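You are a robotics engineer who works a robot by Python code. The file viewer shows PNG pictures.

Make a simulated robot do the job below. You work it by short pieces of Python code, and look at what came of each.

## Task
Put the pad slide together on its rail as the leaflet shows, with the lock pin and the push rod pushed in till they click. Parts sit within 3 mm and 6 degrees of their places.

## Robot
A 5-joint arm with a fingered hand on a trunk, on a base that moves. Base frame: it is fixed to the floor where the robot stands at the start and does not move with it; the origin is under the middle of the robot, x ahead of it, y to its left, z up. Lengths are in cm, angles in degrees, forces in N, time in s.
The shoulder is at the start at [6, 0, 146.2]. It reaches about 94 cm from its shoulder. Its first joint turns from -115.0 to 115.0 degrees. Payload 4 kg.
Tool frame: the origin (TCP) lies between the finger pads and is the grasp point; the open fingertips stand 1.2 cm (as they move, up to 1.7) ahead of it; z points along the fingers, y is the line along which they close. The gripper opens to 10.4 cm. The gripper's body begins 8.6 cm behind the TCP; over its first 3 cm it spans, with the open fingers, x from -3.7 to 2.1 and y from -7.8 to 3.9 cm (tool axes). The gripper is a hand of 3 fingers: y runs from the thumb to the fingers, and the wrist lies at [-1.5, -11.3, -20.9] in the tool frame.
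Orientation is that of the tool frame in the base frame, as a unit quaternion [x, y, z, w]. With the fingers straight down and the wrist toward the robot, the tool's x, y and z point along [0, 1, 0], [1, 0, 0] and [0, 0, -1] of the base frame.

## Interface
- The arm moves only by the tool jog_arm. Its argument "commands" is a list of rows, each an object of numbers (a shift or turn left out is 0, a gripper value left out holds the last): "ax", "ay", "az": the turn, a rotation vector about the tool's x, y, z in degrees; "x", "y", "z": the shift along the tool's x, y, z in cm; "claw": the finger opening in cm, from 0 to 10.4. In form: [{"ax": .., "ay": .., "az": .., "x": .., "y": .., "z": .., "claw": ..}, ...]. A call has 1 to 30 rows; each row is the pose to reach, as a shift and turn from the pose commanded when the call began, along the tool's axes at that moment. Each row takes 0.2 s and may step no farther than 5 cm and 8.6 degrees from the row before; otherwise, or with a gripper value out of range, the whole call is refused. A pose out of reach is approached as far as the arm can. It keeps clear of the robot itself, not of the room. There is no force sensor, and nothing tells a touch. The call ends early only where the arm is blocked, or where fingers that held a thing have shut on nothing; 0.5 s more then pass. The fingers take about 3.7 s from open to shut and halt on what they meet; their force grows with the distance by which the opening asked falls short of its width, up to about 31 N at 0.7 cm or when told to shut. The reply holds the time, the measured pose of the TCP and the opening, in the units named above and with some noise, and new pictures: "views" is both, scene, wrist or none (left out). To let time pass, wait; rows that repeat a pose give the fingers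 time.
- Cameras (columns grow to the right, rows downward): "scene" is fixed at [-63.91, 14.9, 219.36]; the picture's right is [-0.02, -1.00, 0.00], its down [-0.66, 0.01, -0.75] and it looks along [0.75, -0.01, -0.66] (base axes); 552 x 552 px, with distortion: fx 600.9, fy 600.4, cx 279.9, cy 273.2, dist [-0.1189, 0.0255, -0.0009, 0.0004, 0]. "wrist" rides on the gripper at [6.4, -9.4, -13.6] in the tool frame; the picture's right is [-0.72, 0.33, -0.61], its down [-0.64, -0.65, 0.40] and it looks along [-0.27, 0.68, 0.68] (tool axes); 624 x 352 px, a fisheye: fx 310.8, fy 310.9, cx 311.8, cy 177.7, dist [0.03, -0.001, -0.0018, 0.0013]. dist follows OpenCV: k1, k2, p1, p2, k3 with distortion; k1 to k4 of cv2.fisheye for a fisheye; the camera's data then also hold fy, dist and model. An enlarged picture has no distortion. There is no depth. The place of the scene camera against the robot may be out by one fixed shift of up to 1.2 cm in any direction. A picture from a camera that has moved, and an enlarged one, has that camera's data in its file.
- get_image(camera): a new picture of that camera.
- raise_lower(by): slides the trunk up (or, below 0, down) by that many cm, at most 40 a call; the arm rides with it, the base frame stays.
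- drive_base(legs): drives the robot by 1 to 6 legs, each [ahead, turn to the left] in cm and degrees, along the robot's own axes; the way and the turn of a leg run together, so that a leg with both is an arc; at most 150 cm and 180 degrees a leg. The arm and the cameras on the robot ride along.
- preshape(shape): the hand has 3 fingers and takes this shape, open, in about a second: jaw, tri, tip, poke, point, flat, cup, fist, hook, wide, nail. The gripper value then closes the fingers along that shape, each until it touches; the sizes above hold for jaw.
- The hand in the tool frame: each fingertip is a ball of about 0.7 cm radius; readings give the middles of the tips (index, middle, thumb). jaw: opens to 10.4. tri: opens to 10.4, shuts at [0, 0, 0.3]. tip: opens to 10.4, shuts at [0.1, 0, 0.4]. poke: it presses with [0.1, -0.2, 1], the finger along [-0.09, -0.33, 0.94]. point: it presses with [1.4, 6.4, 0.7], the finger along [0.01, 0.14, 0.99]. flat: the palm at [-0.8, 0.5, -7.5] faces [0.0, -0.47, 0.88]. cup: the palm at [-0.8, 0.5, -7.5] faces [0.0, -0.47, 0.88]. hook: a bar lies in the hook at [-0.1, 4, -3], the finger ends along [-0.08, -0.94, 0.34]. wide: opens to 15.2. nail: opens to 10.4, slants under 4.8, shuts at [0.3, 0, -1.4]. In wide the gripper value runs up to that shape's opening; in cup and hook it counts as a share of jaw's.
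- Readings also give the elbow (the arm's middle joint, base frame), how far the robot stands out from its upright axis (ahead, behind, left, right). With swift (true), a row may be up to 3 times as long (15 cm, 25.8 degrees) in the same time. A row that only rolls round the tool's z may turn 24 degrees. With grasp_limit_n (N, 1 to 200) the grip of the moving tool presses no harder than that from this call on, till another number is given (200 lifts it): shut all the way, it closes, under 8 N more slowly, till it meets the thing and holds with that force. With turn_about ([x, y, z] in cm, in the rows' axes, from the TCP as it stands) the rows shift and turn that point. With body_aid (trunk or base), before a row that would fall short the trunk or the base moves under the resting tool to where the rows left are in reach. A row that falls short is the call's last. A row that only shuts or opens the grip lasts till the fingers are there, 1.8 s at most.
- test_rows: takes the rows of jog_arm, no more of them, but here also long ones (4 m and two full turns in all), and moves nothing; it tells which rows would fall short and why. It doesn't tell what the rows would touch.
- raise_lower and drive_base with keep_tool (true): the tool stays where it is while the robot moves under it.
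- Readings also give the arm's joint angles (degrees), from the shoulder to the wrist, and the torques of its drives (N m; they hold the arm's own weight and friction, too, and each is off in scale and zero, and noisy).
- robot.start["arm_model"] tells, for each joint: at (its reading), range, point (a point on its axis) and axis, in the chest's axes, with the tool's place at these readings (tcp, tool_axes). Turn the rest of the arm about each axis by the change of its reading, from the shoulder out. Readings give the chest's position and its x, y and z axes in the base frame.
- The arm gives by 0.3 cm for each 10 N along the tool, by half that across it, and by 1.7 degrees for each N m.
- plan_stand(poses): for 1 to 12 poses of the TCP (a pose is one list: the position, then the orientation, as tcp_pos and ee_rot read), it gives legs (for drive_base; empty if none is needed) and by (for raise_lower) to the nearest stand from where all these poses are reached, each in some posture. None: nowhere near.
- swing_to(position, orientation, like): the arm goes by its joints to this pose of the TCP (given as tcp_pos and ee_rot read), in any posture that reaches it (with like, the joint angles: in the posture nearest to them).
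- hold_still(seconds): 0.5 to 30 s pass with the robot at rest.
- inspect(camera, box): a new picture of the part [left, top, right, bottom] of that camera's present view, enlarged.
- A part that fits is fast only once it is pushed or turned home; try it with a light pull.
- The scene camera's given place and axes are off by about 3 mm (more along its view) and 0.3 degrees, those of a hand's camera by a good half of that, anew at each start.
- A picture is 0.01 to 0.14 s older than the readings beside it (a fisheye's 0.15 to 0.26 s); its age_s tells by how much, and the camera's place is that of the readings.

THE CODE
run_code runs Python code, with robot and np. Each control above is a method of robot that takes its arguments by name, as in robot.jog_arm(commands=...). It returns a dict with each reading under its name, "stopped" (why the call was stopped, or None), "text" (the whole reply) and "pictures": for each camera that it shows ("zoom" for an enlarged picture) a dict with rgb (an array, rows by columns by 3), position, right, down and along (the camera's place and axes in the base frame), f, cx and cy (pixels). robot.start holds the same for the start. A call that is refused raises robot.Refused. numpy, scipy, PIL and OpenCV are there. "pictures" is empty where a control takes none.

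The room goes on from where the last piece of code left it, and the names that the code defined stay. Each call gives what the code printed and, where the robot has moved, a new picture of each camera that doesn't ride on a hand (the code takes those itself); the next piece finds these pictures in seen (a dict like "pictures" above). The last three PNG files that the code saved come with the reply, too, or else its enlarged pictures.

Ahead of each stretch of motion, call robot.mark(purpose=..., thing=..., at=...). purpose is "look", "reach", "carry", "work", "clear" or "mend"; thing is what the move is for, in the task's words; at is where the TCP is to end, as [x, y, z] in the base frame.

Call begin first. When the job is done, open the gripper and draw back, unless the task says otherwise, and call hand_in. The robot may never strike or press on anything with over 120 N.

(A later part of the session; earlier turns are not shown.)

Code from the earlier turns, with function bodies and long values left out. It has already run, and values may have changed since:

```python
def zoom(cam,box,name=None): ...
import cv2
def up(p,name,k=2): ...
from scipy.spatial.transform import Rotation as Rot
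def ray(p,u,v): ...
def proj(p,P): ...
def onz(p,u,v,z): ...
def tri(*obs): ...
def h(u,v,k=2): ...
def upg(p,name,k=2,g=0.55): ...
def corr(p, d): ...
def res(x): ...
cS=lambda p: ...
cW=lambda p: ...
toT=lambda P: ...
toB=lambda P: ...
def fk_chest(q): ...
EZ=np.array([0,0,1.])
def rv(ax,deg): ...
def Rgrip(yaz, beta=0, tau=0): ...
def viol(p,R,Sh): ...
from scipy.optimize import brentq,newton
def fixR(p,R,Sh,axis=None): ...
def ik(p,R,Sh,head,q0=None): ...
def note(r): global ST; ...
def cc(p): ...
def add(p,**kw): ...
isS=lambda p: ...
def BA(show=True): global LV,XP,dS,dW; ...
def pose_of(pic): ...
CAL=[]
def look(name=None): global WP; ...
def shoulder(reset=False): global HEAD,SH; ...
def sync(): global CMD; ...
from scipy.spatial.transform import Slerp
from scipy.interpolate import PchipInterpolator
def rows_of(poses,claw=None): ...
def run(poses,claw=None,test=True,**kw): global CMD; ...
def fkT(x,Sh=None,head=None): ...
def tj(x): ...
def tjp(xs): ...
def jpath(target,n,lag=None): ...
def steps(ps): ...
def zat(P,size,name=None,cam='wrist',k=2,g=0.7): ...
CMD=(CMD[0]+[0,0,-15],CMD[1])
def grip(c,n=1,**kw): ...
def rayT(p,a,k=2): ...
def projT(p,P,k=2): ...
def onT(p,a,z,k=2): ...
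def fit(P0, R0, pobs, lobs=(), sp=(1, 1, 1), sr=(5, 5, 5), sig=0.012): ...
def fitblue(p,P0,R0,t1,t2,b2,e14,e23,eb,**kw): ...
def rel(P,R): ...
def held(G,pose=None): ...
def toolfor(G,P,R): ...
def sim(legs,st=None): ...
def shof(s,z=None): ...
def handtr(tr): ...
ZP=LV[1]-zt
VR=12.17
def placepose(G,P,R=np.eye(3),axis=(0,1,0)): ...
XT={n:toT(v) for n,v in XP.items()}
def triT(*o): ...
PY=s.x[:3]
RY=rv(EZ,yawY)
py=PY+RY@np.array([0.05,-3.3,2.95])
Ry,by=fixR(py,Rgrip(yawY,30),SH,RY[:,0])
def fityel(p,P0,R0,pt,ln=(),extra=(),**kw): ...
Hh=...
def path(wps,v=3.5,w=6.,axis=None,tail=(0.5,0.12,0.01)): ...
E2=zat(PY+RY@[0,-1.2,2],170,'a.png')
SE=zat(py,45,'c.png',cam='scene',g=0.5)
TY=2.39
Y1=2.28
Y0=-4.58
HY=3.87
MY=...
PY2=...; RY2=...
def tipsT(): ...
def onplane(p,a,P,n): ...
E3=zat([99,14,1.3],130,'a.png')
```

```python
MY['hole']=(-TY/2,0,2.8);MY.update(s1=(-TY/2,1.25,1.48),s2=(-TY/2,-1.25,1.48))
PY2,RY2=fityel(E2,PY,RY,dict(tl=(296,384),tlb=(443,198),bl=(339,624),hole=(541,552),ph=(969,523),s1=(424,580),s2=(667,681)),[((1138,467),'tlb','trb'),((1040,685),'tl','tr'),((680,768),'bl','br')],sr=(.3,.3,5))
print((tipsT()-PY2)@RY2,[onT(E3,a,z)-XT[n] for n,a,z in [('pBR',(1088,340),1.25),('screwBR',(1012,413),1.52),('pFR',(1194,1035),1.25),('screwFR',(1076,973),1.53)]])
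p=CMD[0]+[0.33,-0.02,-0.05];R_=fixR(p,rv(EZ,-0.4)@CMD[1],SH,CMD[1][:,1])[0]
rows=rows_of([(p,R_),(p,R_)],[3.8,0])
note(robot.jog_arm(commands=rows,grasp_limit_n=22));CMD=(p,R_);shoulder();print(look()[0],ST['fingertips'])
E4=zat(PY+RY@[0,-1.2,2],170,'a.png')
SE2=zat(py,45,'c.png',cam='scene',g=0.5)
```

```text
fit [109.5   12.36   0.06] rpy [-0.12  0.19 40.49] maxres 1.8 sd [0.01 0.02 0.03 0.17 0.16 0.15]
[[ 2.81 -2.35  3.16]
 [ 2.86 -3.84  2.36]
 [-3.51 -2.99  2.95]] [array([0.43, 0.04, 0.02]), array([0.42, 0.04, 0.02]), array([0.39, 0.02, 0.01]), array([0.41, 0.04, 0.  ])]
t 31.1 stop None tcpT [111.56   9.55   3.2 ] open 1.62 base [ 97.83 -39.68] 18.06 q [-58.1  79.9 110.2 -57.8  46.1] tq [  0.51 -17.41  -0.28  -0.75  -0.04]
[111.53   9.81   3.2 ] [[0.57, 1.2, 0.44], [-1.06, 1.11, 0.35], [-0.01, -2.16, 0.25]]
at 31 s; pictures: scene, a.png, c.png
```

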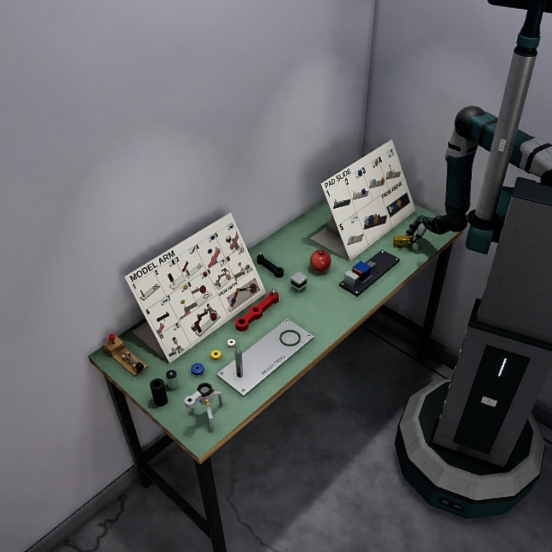

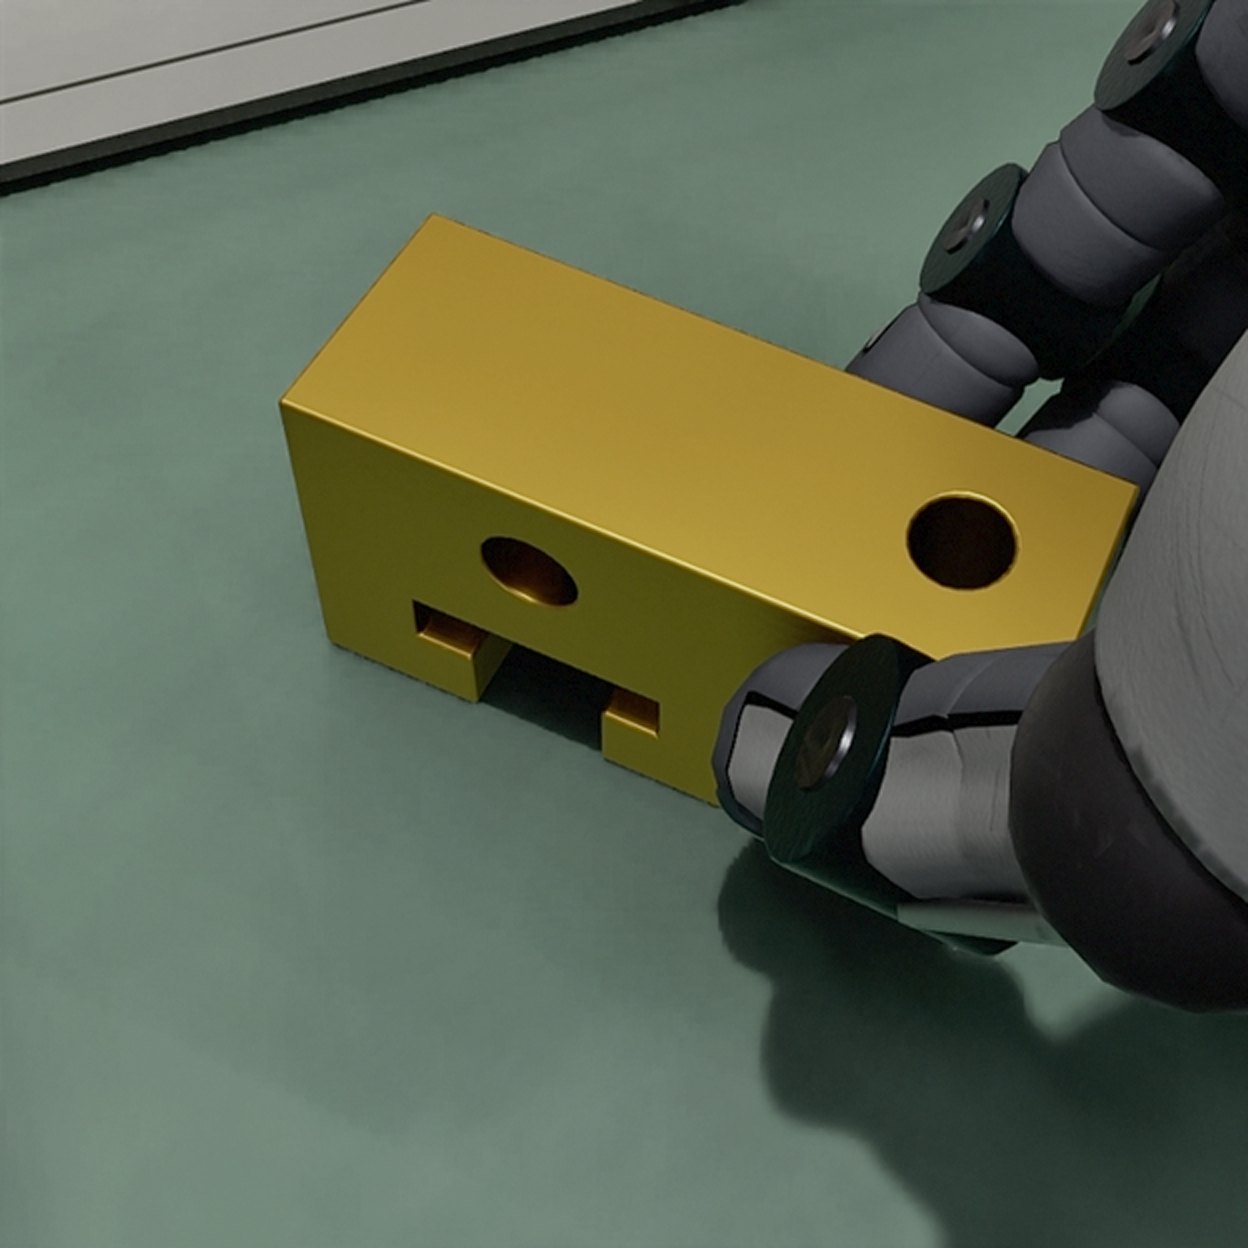

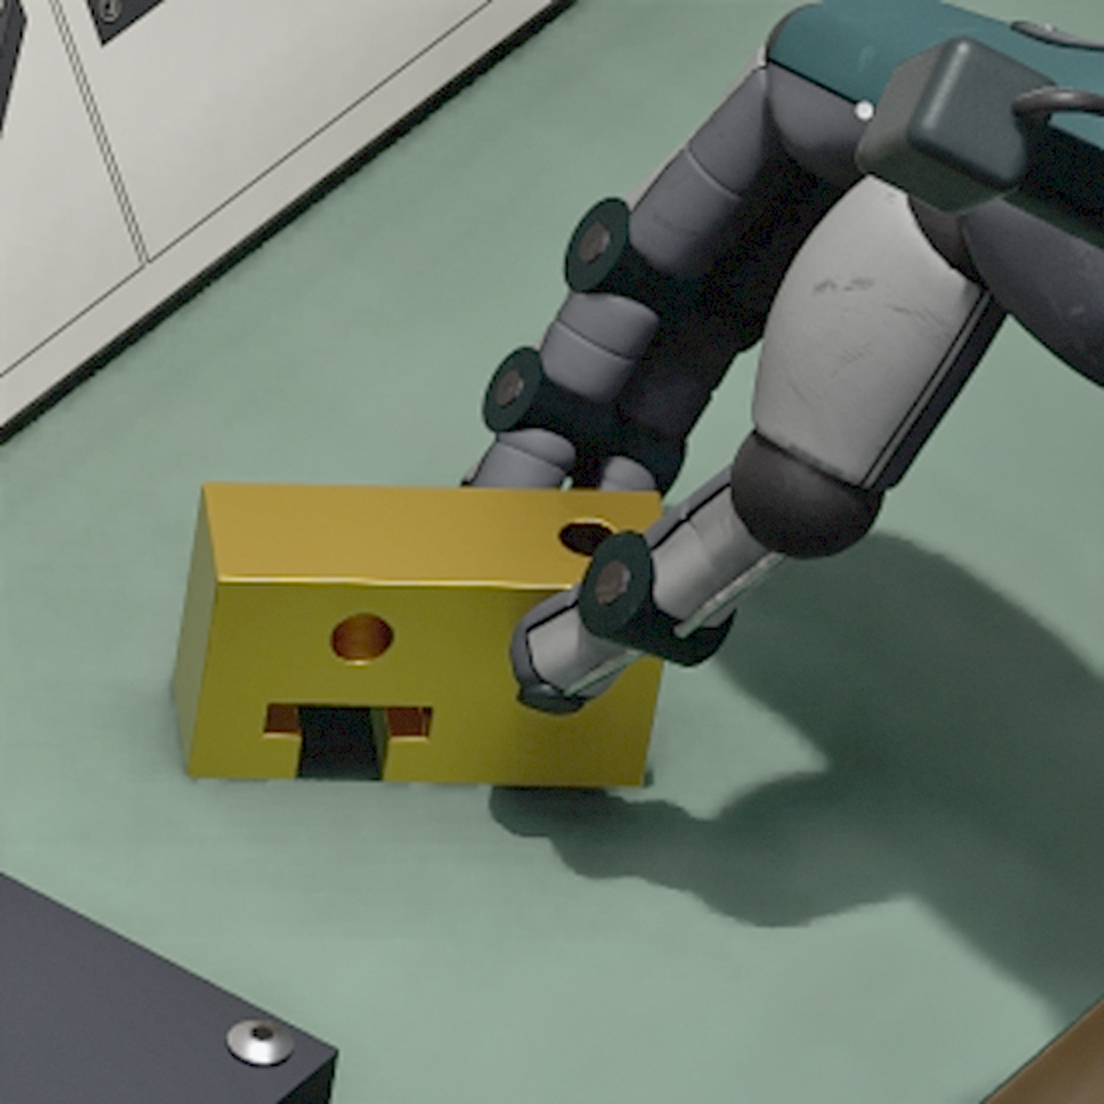

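```python
PY3,RY3=fityel(E4,PY2,RY2,dict(tl=(279,402),tlb=(433,211),trb=(1140,487),bl=(328,641),hole=(530,571),ph=(963,541),s1=(413,599),s2=(660,702)),[((855,637),'tl','tr'),((715,806),'bl','br')],sr=(.3,.3,5))
G=rel(PY3,RY3);print((tipsT()-PY3)@RY3)
tp,tR=toolfor(G,[94,VR,ZP],np.eye(3))
robot.mark(purpose='carry',thing='yellow end block of the pad slide',at=toB(tp).round(1).tolist())
run(path([(CMD[0]+[0.3,1.5,7.0],CMD[1])],v=2.2,axis='y',tail=(0.5,0.1)))
E5=zat(held(G)[0]+held(G)[1]@[0,-1.2,2],170,'a.png');print(ST['fingertips'])
def predY(p): 
    P,R=held(G);print({n:projT(p,P+R@MY[n])[0].round().tolist() for n in ('tl','tlb','trb','bl','hole','ph','s1','s2')})
predY(E5)
```

```text
fit [109.29  12.23   0.15] rpy [ 0.14  0.36 40.16] maxres 1.3 sd [0.01 0.02 0.03 0.16 0.16 0.15]
[[ 1.32 -2.56  3.  ]
 [ 1.26 -3.99  2.21]
 [-2.03 -3.2   2.82]]
t 32.6 stop None tcpT [111.85  11.07  10.27] open 1.51 base [ 97.83 -39.68] 18.06 q [-58.   67.6 118.3 -53.5  46.1] tq [ -0.13 -17.85  -1.37  -1.04  -0.01]
rows 6 meas [111.84  11.17  10.31] err [-0.11 -0.12  0.12] [ 0.   -0.23  0.12]
[[0.57, 1.2, 0.44], [-1.07, 1.25, 0.36], [-0.01, -2.16, 0.25]]
{'tl': [231.0, 403.0], 'tlb': [387.0, 211.0], 'trb': [1097.0, 486.0], 'bl': [280.0, 643.0], 'hole': [482.0, 575.0], 'ph': [917.0, 543.0], 's1': [363.0, 602.0], 's2': [614.0, 707.0]}
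at 33 s; pictures: scene, a.png
```

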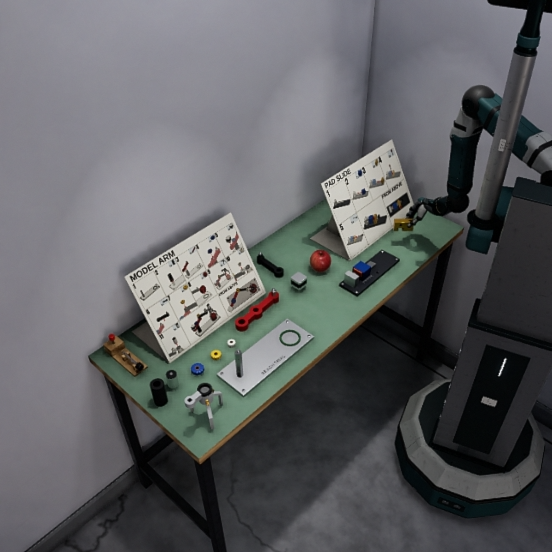

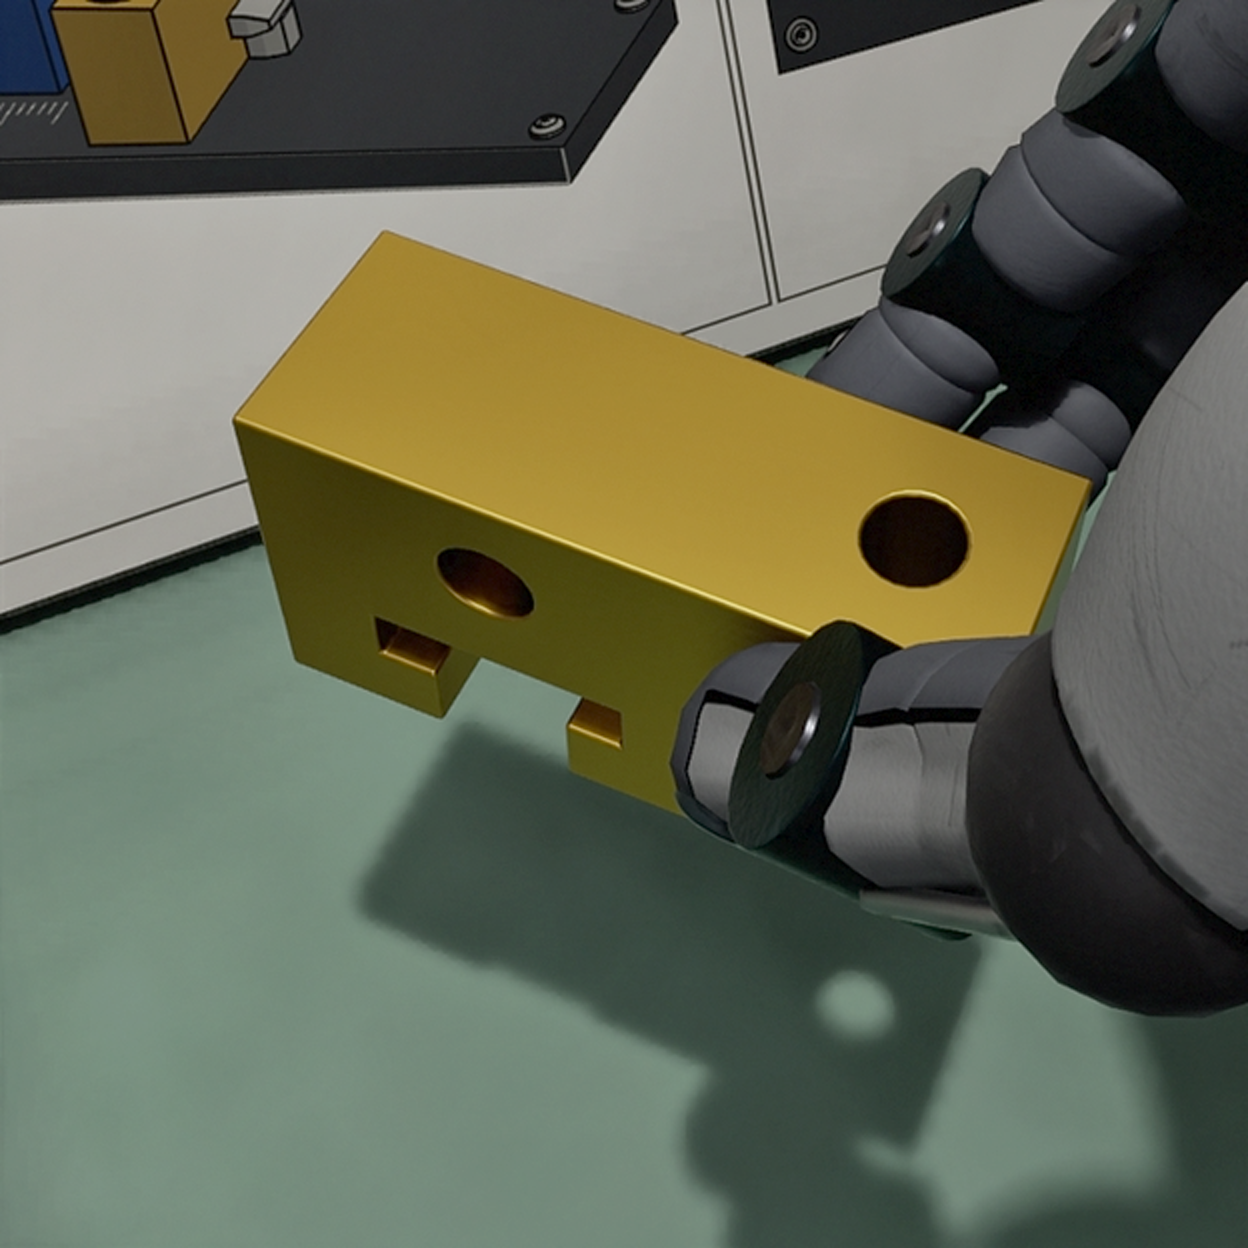

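```python
G1=G
print(held(G)[0],Rot.from_matrix(held(G)[1]).as_euler('xyz',degrees=True))
PY4,RY4=fityel(E5,*held(G),dict(tl=(233,418),tlb=(385,229),trb=(1092,482),bl=(295,660),hole=(485,583),ph=(915,539),s1=(375,617),s2=(621,713)),[((805,635),'tl','tr'),((680,814),'bl','br')])
G2=rel(PY4,RY4)
for g in (G1,G2):
    tp,tR=toolfor(g,[92.0,VR,ZP],np.eye(3))
    L=lambda d:[[-14,-28],[-d,2]]
    d1=brentq(lambda d:viol(tp,tR,shof(sim(L(d))[-1])),20,80)
    tr=sim(L(d1));print(d1,tr[-1],shof(tr[-1]),ik(tp+[2.5,0,0],fixR(tp+[2.5,0,0],tR,shof(tr[-1]))[0],shof(tr[-1]),tr[-1][2]))
print(handtr(tr)[3::4])
```

```text
[109.6   13.58   7.25] [-0.06  0.26 40.2 ]
fit [109.7   13.53   7.04] rpy [-2.28  0.47 40.53] maxres 1.6 sd [0.01 0.02 0.03 0.19 0.19 0.16]
51.24993815815048 [ 33.37 -32.7   -7.94] [ 39.32 -33.53  53.25] (array([-42.49,  86.91,  66.79, -21.47,  45.06]), np.float64(0.004425068016937981))
49.34686613219121 [ 35.25 -32.99  -7.94] [ 41.2  -33.82  53.25] (array([-43.57,  85.77,  71.51, -26.53,  47.26]), np.float64(0.004378808467172091))
[[114.03   8.82]
 [115.99   6.27]
 [117.69   3.54]
 [119.11   0.66]
 [120.25  -2.34]
 [110.25  -0.42]
 [100.24   1.43]
 [ 90.22   3.21]
 [ 80.19   4.92]
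 [ 70.14   6.57]]
at 33 s; pictures: none, as the robot has not moved
```

```python
tp,tR=toolfor(G1,[92.0,VR,ZP],np.eye(3))
L=lambda d:[[-14,-25],[-round(d,2),0]]
d1=brentq(lambda d:viol(tp,tR,shof(sim(L(d))[-1])),20,80)-0.4
print(d1,sim(L(d1))[-1])
note(robot.drive_base(legs=L(d1)));sync();print(CMD[0],SH,viol(*CMD,SH),viol(tp,tR,SH))
G=G2
E6=zat(held(G)[0]+held(G)[1]@[0,-1.2,2],170,'a.png');print(ST['fingertips']);predY(E6)
upg(WP,'b.png',2,.7)
```

```text
53.08499999999976 [ 31.31 -34.61  -6.94]
t 37.0 stop None tcpT [65.16  5.46 10.18] open 1.51 base [ 31.08 -34.93] -6.44 q [-58.   67.7 118.3 -53.6  46.1] tq [ -0.49 -18.22  -1.54  -0.95   0.02]
[65.05  5.63 10.22] [ 37.15 -35.47  53.32] -0.1477824634362202 -0.2407959666041179
[[0.57, 1.2, 0.44], [-1.07, 1.25, 0.36], [-0.01, -2.16, 0.25]]
{'tl': [234.0, 419.0], 'tlb': [387.0, 228.0], 'trb': [1093.0, 480.0], 'bl': [295.0, 660.0], 'hole': [486.0, 584.0], 'ph': [914.0, 540.0], 's1': [373.0, 616.0], 's2': [621.0, 713.0]}
at 37 s; pictures: scene, a.png, b.png
```

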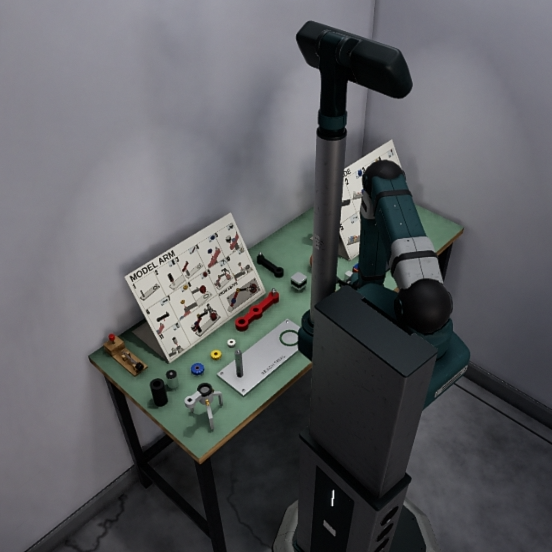

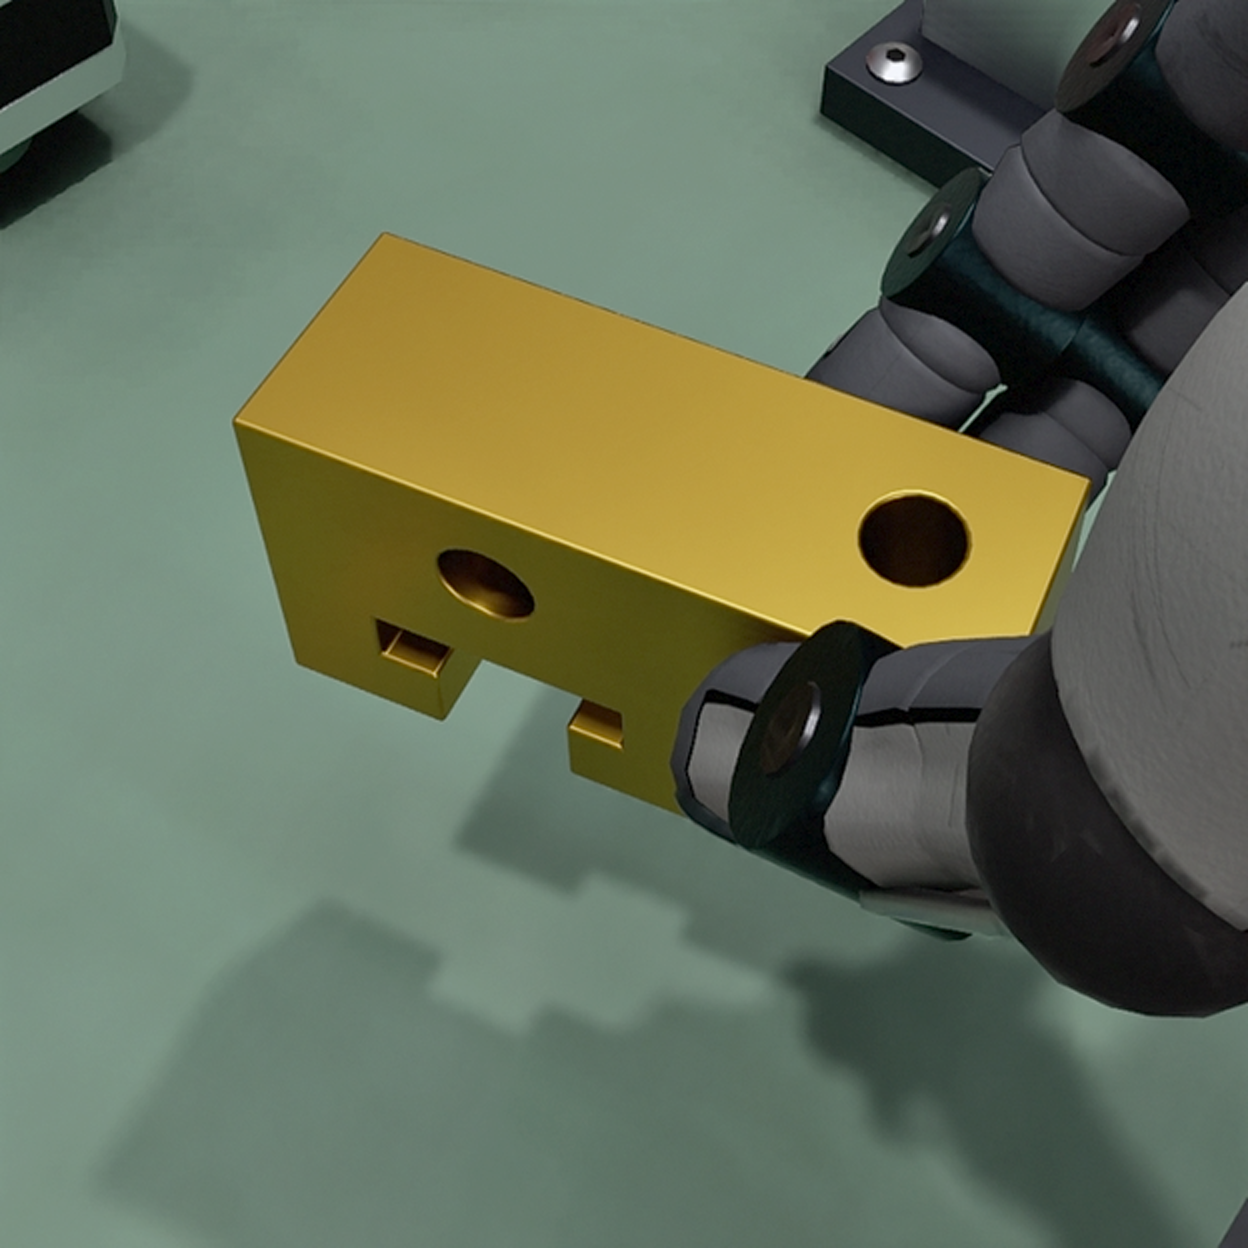

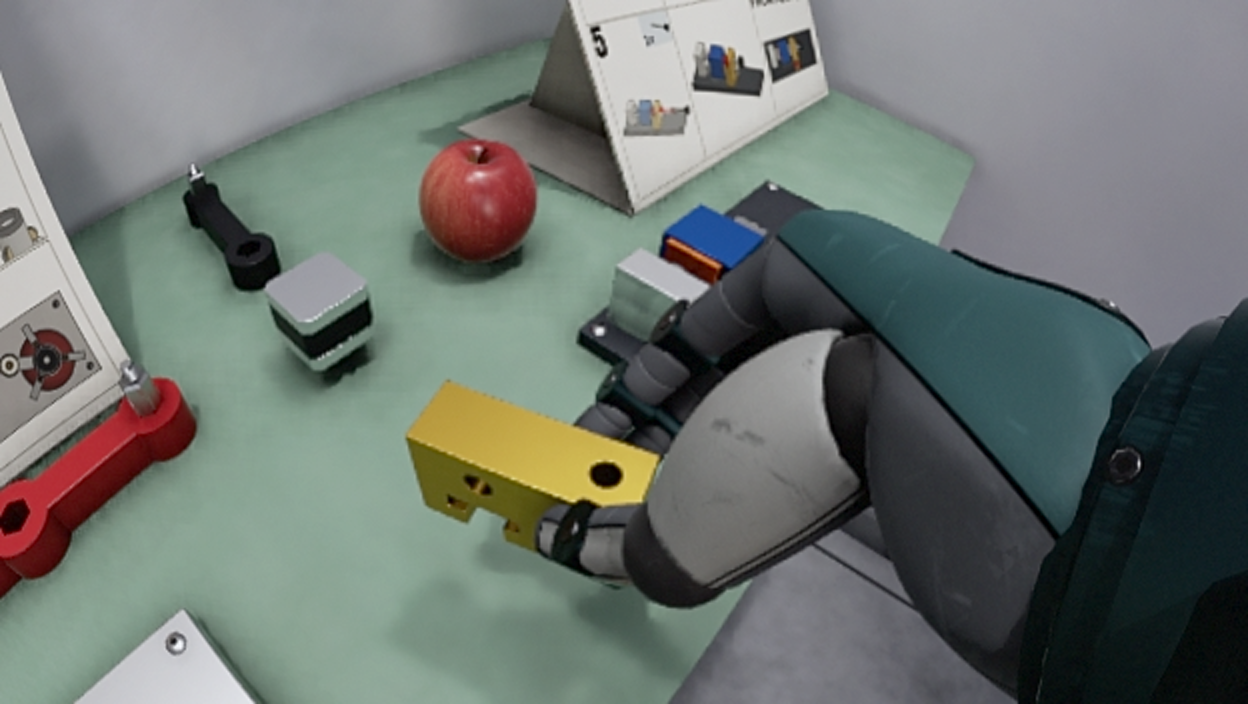

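```python
tp,tR,a=placepose(G1,[94.7,VR,ZP+0.9],axis=(1,0,0));print(a)
robot.mark(purpose='carry',thing='yellow end block of the pad slide',at=toB(tp-[0.5,0,0.9]).round(1).tolist())
p0,Rc=CMD
Rmid=Slerp([0,1],Rot.from_matrix([Rc,tR]))([0.85]).as_matrix()
run(path([(np.array([91.5,8.2,9.9]),Rmid[0]),(tp+[0.8,0,2.6],tR),(tp,tR)],v=2.6,w=5))
F1=zat([92,11.5,2.5],190,'a.png');predY(F1)
upg(WP,'b.png',2,.7)
```

```text
-1.295854399509188
t 40.4 stop None tcpT [94.84  8.72  5.31] open 1.51 base [ 31.09 -34.93] -6.44 q [-41.1  88.7  58.9 -14.7  44.2] tq [ -0.42 -22.81  -6.3   -1.05  -0.03]
rows 16 meas [94.75  8.8   5.33] err [-0.08 -0.08  0.09] [-0.09 -0.04  0.03]
{'tl': [517.0, 242.0], 'tlb': [644.0, 84.0], 'trb': [1228.0, 292.0], 'bl': [568.0, 441.0], 'hole': [726.0, 378.0], 'ph': [1080.0, 341.0], 's1': [632.0, 404.0], 's2': [838.0, 485.0]}
at 40 s; pictures: scene, a.png, b.png
```

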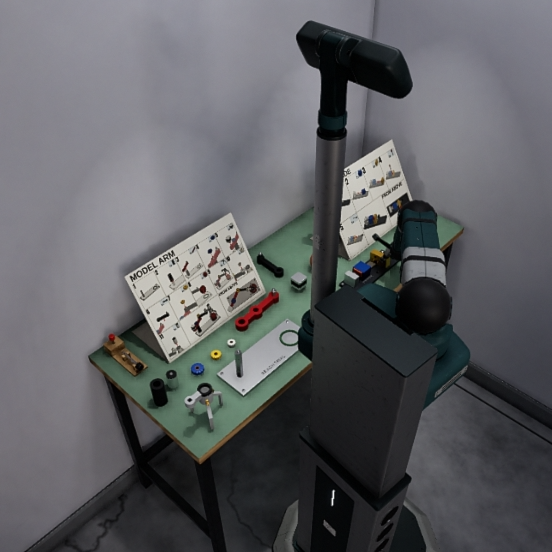

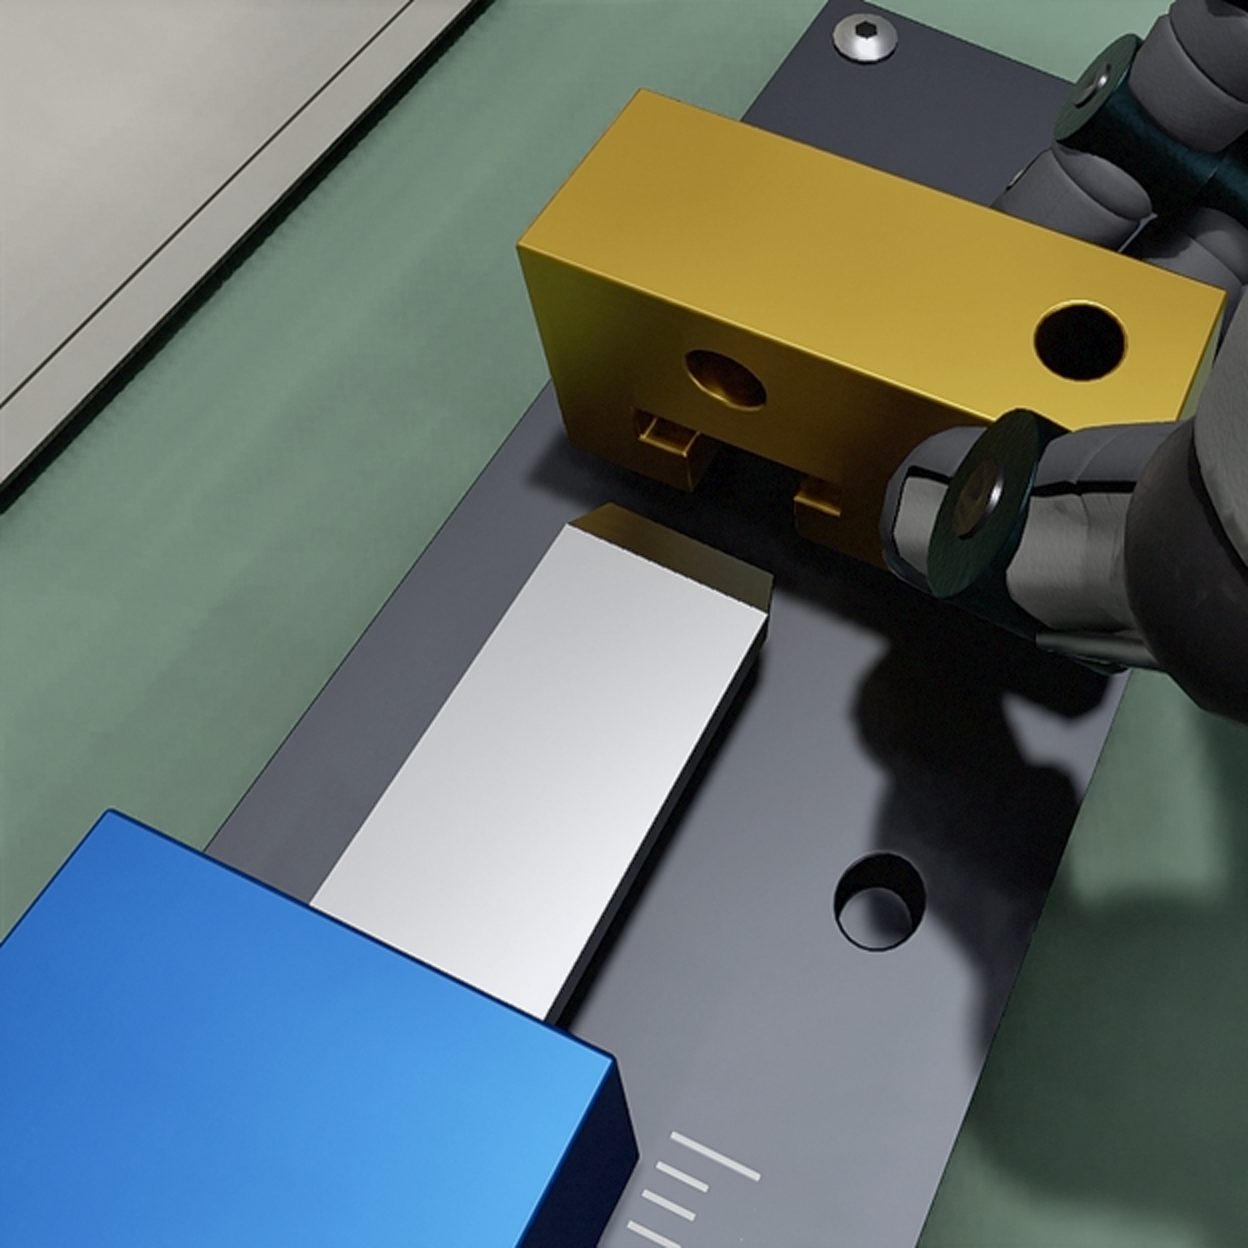

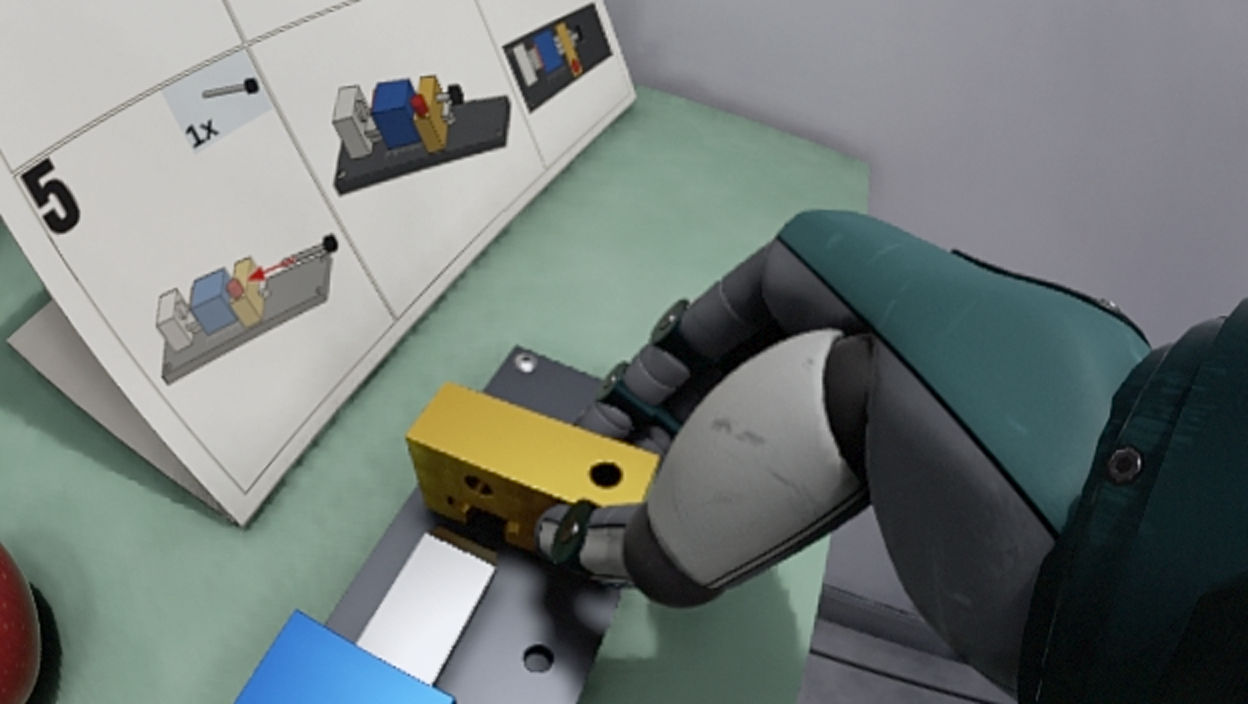

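```python
F0=np.array([92,12.16,1.29])
MF=dict(hole=(90.11,8.77,1.29),screwBR=(100.83,14.27,1.53),screwFR=(100.83,8.07,1.53),screwFL=(77.4,8.05,1.55),sc20o=(87.53,8.74,1.30),sc0=(82.72,9.65,1.3),railB=(91.72,13.35,2.72),railF=(91.72,10.97,2.72),railB0=(80.56,13.345,2.72),railF0=(80.56,10.965,2.72),
 pFL=(76.63,7.17,1.29),pFR=(101.61,7.19,1.29),pBR=(101.61,15.14,1.29),pBL=(76.63,15.12,1.29),anvTFL=(78.34,9.88,5.26),anvTFR=(80.56,9.88,5.26),anvTBL=(78.34,14.42,5.26),anvTBR=(80.56,14.42,5.26))
MF={k:np.array(v)-F0 for k,v in MF.items()}
def fitfix(obs_,ln=(),**kw):
    global FX
    kw.setdefault('sr',(.4,.4,.5))
    FX=fit(F0,np.eye(3),[(p,a,MF[n]) for p,n,a in obs_],[(p,a,MF[m],MF[n]) for p,a,m,n in ln],**kw);print(' offset',FX[0]-F0);return FX
def true(P,R=None):
    Q=FX[1].T@(P-FX[0])+F0
    return Q if R is None else (Q,FX[1].T@R)
def rep(P,R=None):
    Q=FX[1]@(np.array(P,float)-F0)+FX[0]
    return Q if R is None else (Q,FX[1]@R)
def show(P,R,t=''): print(t,P,Rot.from_matrix(R).as_euler('xyz',degrees=True))
fitfix([(F1,'hole',(880,901)),(F1,'screwBR',(866,29)),(F1,'sc20o',(759,1178)),(F1,'railB',(567,523)),(F1,'railF',(767,614))],
 [(F1,(310,903),'railB','railB0'),(F1,(544,1019),'railF','railF0'),(F1,(205,850),'pBL','pBR'),(F1,(551,380),'pBL','pBR'),(F1,(826,2),'pBL','pBR'),(F1,(917,1246),'pFL','pFR'),(F1,(1131,673),'pFL','pFR')])
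PY5,RY5=fityel(F1,*held(G),dict(tl=(515,245),tlb=(641,87),trb=(1227,292),bl=(568,444),hole=(726,379),ph=(1081,340),s1=(635,408),s2=(840,486)),[((995,419),'tl','tr'),((885,567),'bl','br')])
G=rel(PY5,RY5);show(*true(PY5,RY5),'yellow true');show(*true(*held(G1)),'if level grip')
SF=zat([92,11.5,3],45,'c.png',cam='scene',g=0.5)
```

```text
fit [92.44 12.06  1.39] rpy [-0.66  0.47 -0.01] maxres 2.6 sd [0.01 0.01 0.02 0.19 0.12 0.05]
 offset [ 0.44 -0.1   0.1 ]
fit [94.66 11.9   1.96] rpy [-3.71  0.19  0.89] maxres 2.4 sd [0.02 0.01 0.03 0.2  0.18 0.17]
yellow true [94.21 12.    1.87] [-3.05 -0.29  0.89]
if level grip [94.17 12.1   2.11] [-0.72 -0.51  0.03]
at 40 s; pictures: c.png
```

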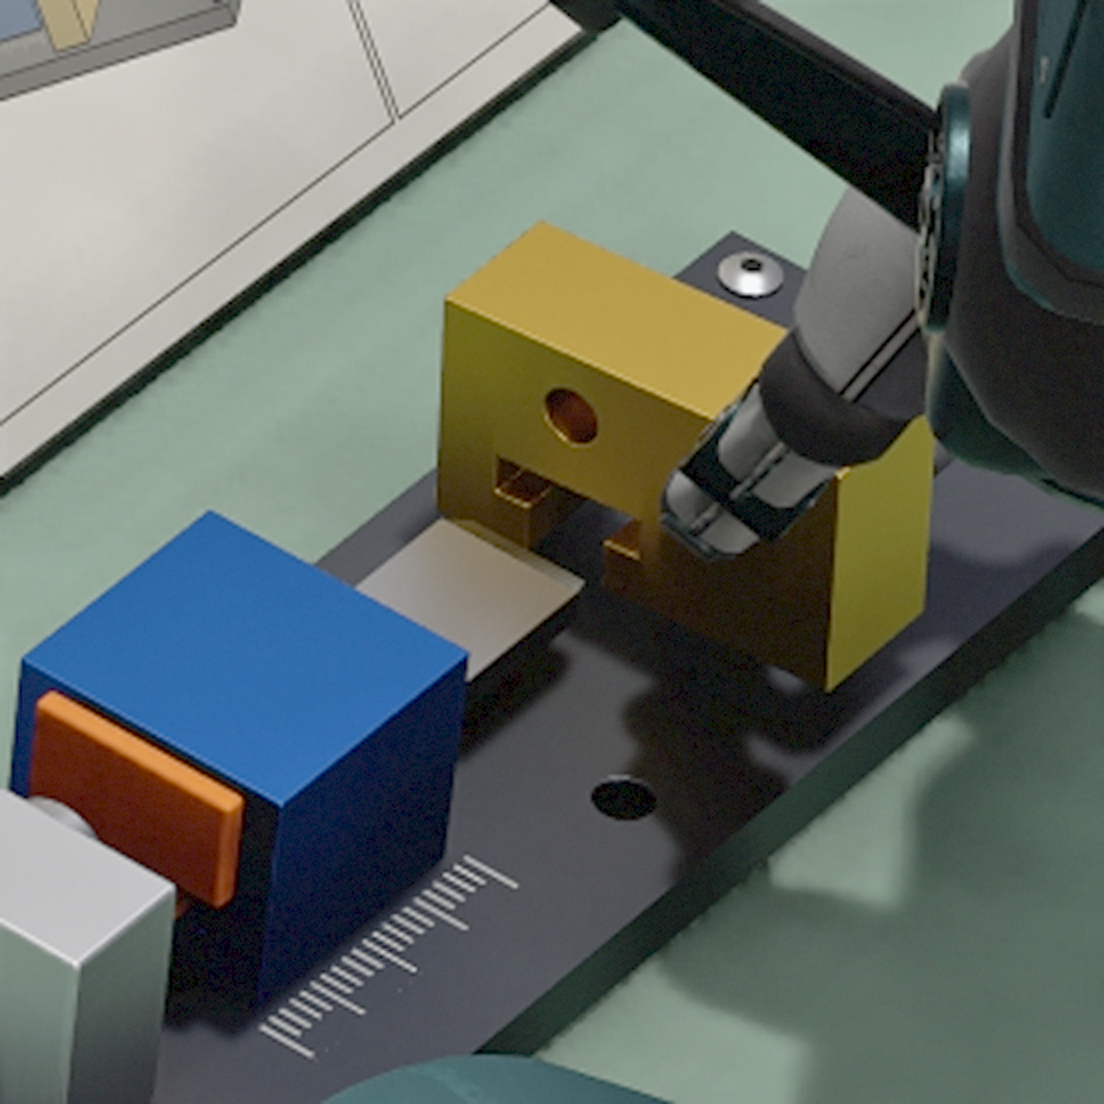

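```python
def nudge(d,v=0.5,axis=None,dR=None,claw=None,tail=(0.5,0.12,0.01),**kw):
    R=CMD[1] if dR is None else dR@CMD[1]
    return run(path([(CMD[0]+np.array(d,float),R)],v=v,axis=axis,tail=tail),claw=claw,**kw)
nudge([-0.5,0.06,-0.80],axis=np.array([1.,0,0]))
F2=zat([92,11.5,2.5],190,'a.png');predY(F2)
SF2=zat([92,11.5,3],45,'c.png',cam='scene',g=0.5)
```

```text
t 41.5 stop None tcpT [94.29  8.62  4.36] open 1.48 base [ 31.09 -34.93] -6.44 q [-41.4  89.9  58.3 -15.3  44.4] tq [  0.23 -22.24  -5.37  -0.71  -0.11]
rows 5 meas [94.25  8.98  4.42] err [-0.09  0.04 -0.02] [-0.3   0.02  0.21]
{'tl': [473.0, 277.0], 'tlb': [599.0, 116.0], 'trb': [1191.0, 321.0], 'bl': [525.0, 478.0], 'hole': [685.0, 412.0], 'ph': [1043.0, 372.0], 's1': [590.0, 440.0], 's2': [799.0, 519.0]}
at 42 s; pictures: scene, a.png, c.png
```

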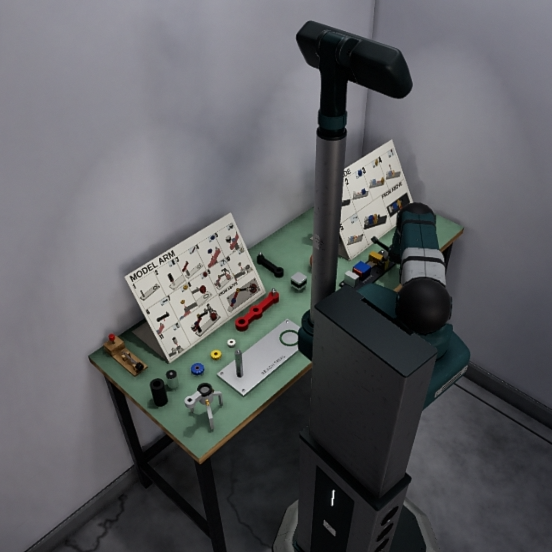

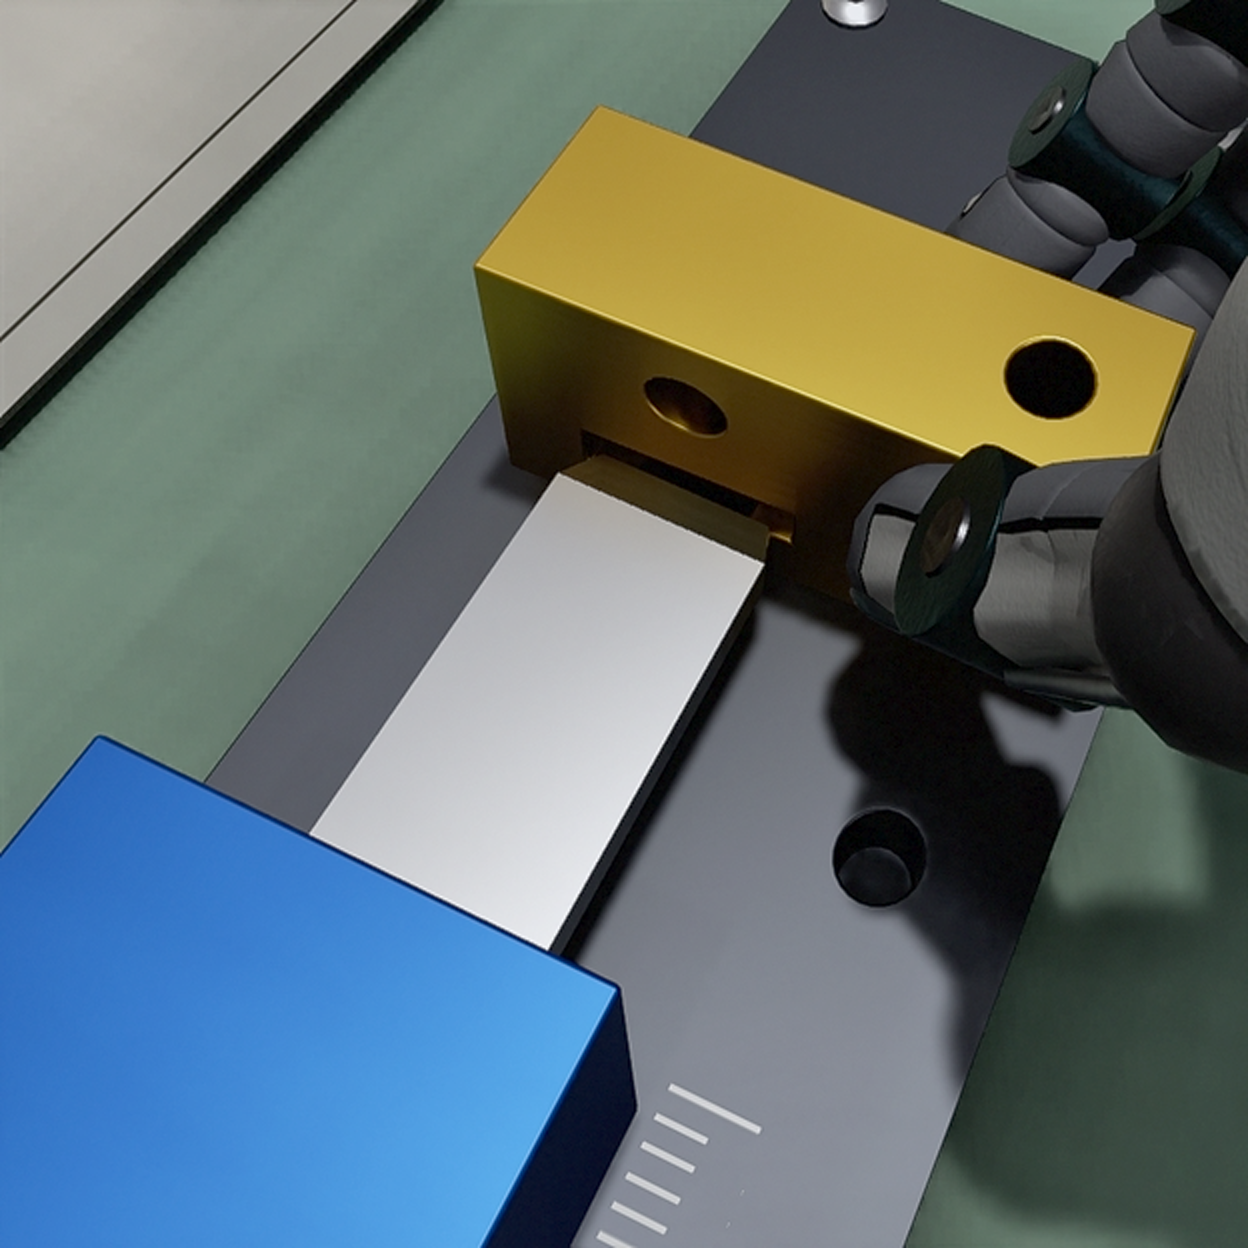

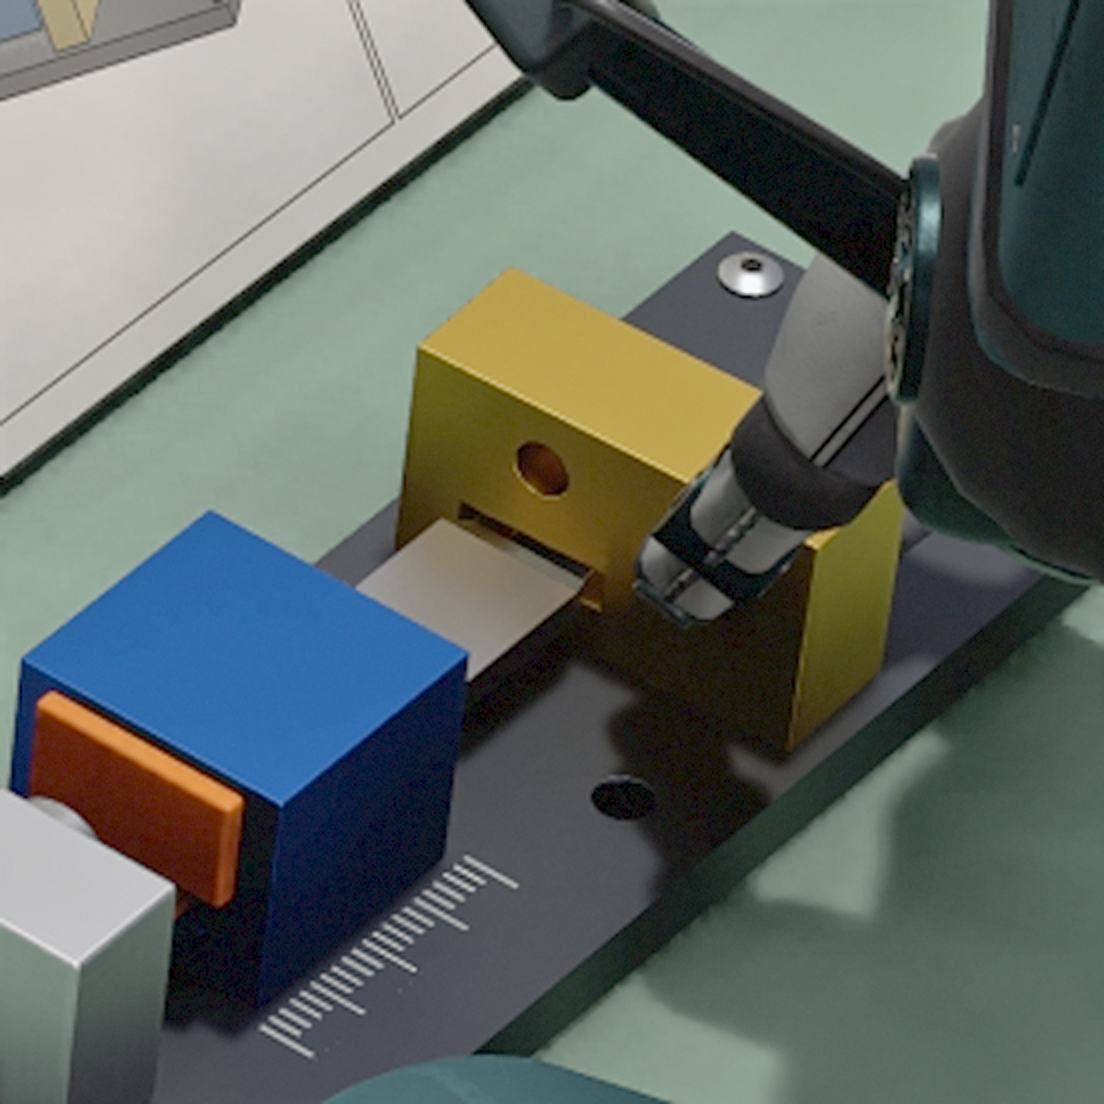

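```python
fitfix([(F2,'hole',(880,857)),(F2,'sc20o',(760,1130)),(F2,'railB',(558,473)),(F2,'railF',(764,564))],
 [(F2,(310,833),'railB','railB0'),(F2,(549,948),'railF','railF0'),(F2,(205,782),'pBL','pBR'),(F2,(496,395),'pBL','pBR'),(F2,(792,1),'pBL','pBR'),(F2,(904,1246),'pFL','pFR'),(F2,(1105,708),'pFL','pFR'),(F2,(935,0),'pFR','pBR')])
PY6,RY6=fityel(F2,*held(G),dict(tl=(473,266),tlb=(600,104),trb=(1196,330),bl=(510,462),hole=(686,406),ph=(1051,378),s1=(582,429),s2=(793,515)),[((953,455),'tl','tr')])
G=rel(PY6,RY6);show(*true(PY6,RY6),'yellow true')
print([onT(SF2,a,z) for a,z in [((417,346),5.16),((511,266),5.16),((816,548),5.16),((789,753),1.29),((623,797),1.29),((442,519),2.72),((209,510),5.16),((468,657),5.16)]])
```

```text
fit [92.54 12.15  1.34] rpy [-0.72  0.82 -0.  ] maxres 2.9 sd [0.01 0.01 0.02 0.19 0.1  0.06]
 offset [ 0.54 -0.01  0.05]
fit [94.12 12.25  1.23] rpy [-0.06 -0.04  1.54] maxres 1.3 sd [0.02 0.02 0.03 0.22 0.21 0.18]
yellow true [93.58 12.27  1.2 ] [ 0.63 -0.88  1.54]
[array([92.22, 14.41,  5.16]), array([94.59, 14.49,  5.16]), array([92.46,  7.61,  5.16]), array([92.48,  7.56,  1.29]), array([90.11,  8.75,  1.29]), array([91.84, 13.4 ,  2.72]), array([87.31, 14.42,  5.16]), array([87.24,  9.83,  5.16])]
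at 42 s; pictures: none, as the robot has not moved
```

```python
robot.mark(purpose='work',thing='yellow end block onto the rail',at=toB(CMD[0]+[-3.5,0,0]).round(1).tolist())
nudge([-3.25,-0.06,0.04],v=0.5,axis=np.array([1.,0,0]),dR=rv(EZ,-1.0))
F3=zat([90,11.5,2.5],190,'a.png',g=0.6);predY(F3);print(ST['fingertips'])
SF3=zat([92,11.5,3],45,'c.png',cam='scene',g=0.5)
```

```text
t 43.8 stop None tcpT [90.9   8.71  4.51] open 1.48 base [ 31.09 -34.93] -6.44 q [-42.8  86.9  68.2 -24.4  48.2] tq [ -0.11 -22.47  -5.59  -1.11  -0.02]
rows 10 meas [91.01  8.77  4.64] err [-0.08 -0.11  0.16] [-0.07 -0.15  0.03]
{'tl': [415.0, 306.0], 'tlb': [543.0, 141.0], 'trb': [1146.0, 370.0], 'bl': [451.0, 505.0], 'hole': [629.0, 449.0], 'ph': [998.0, 420.0], 's1': [525.0, 471.0], 's2': [739.0, 558.0]}
[[0.65, 1.1, 0.45], [-1.08, 1.29, 0.38], [0.08, -2.12, 0.33]]
at 44 s; pictures: scene, a.png, c.png
```

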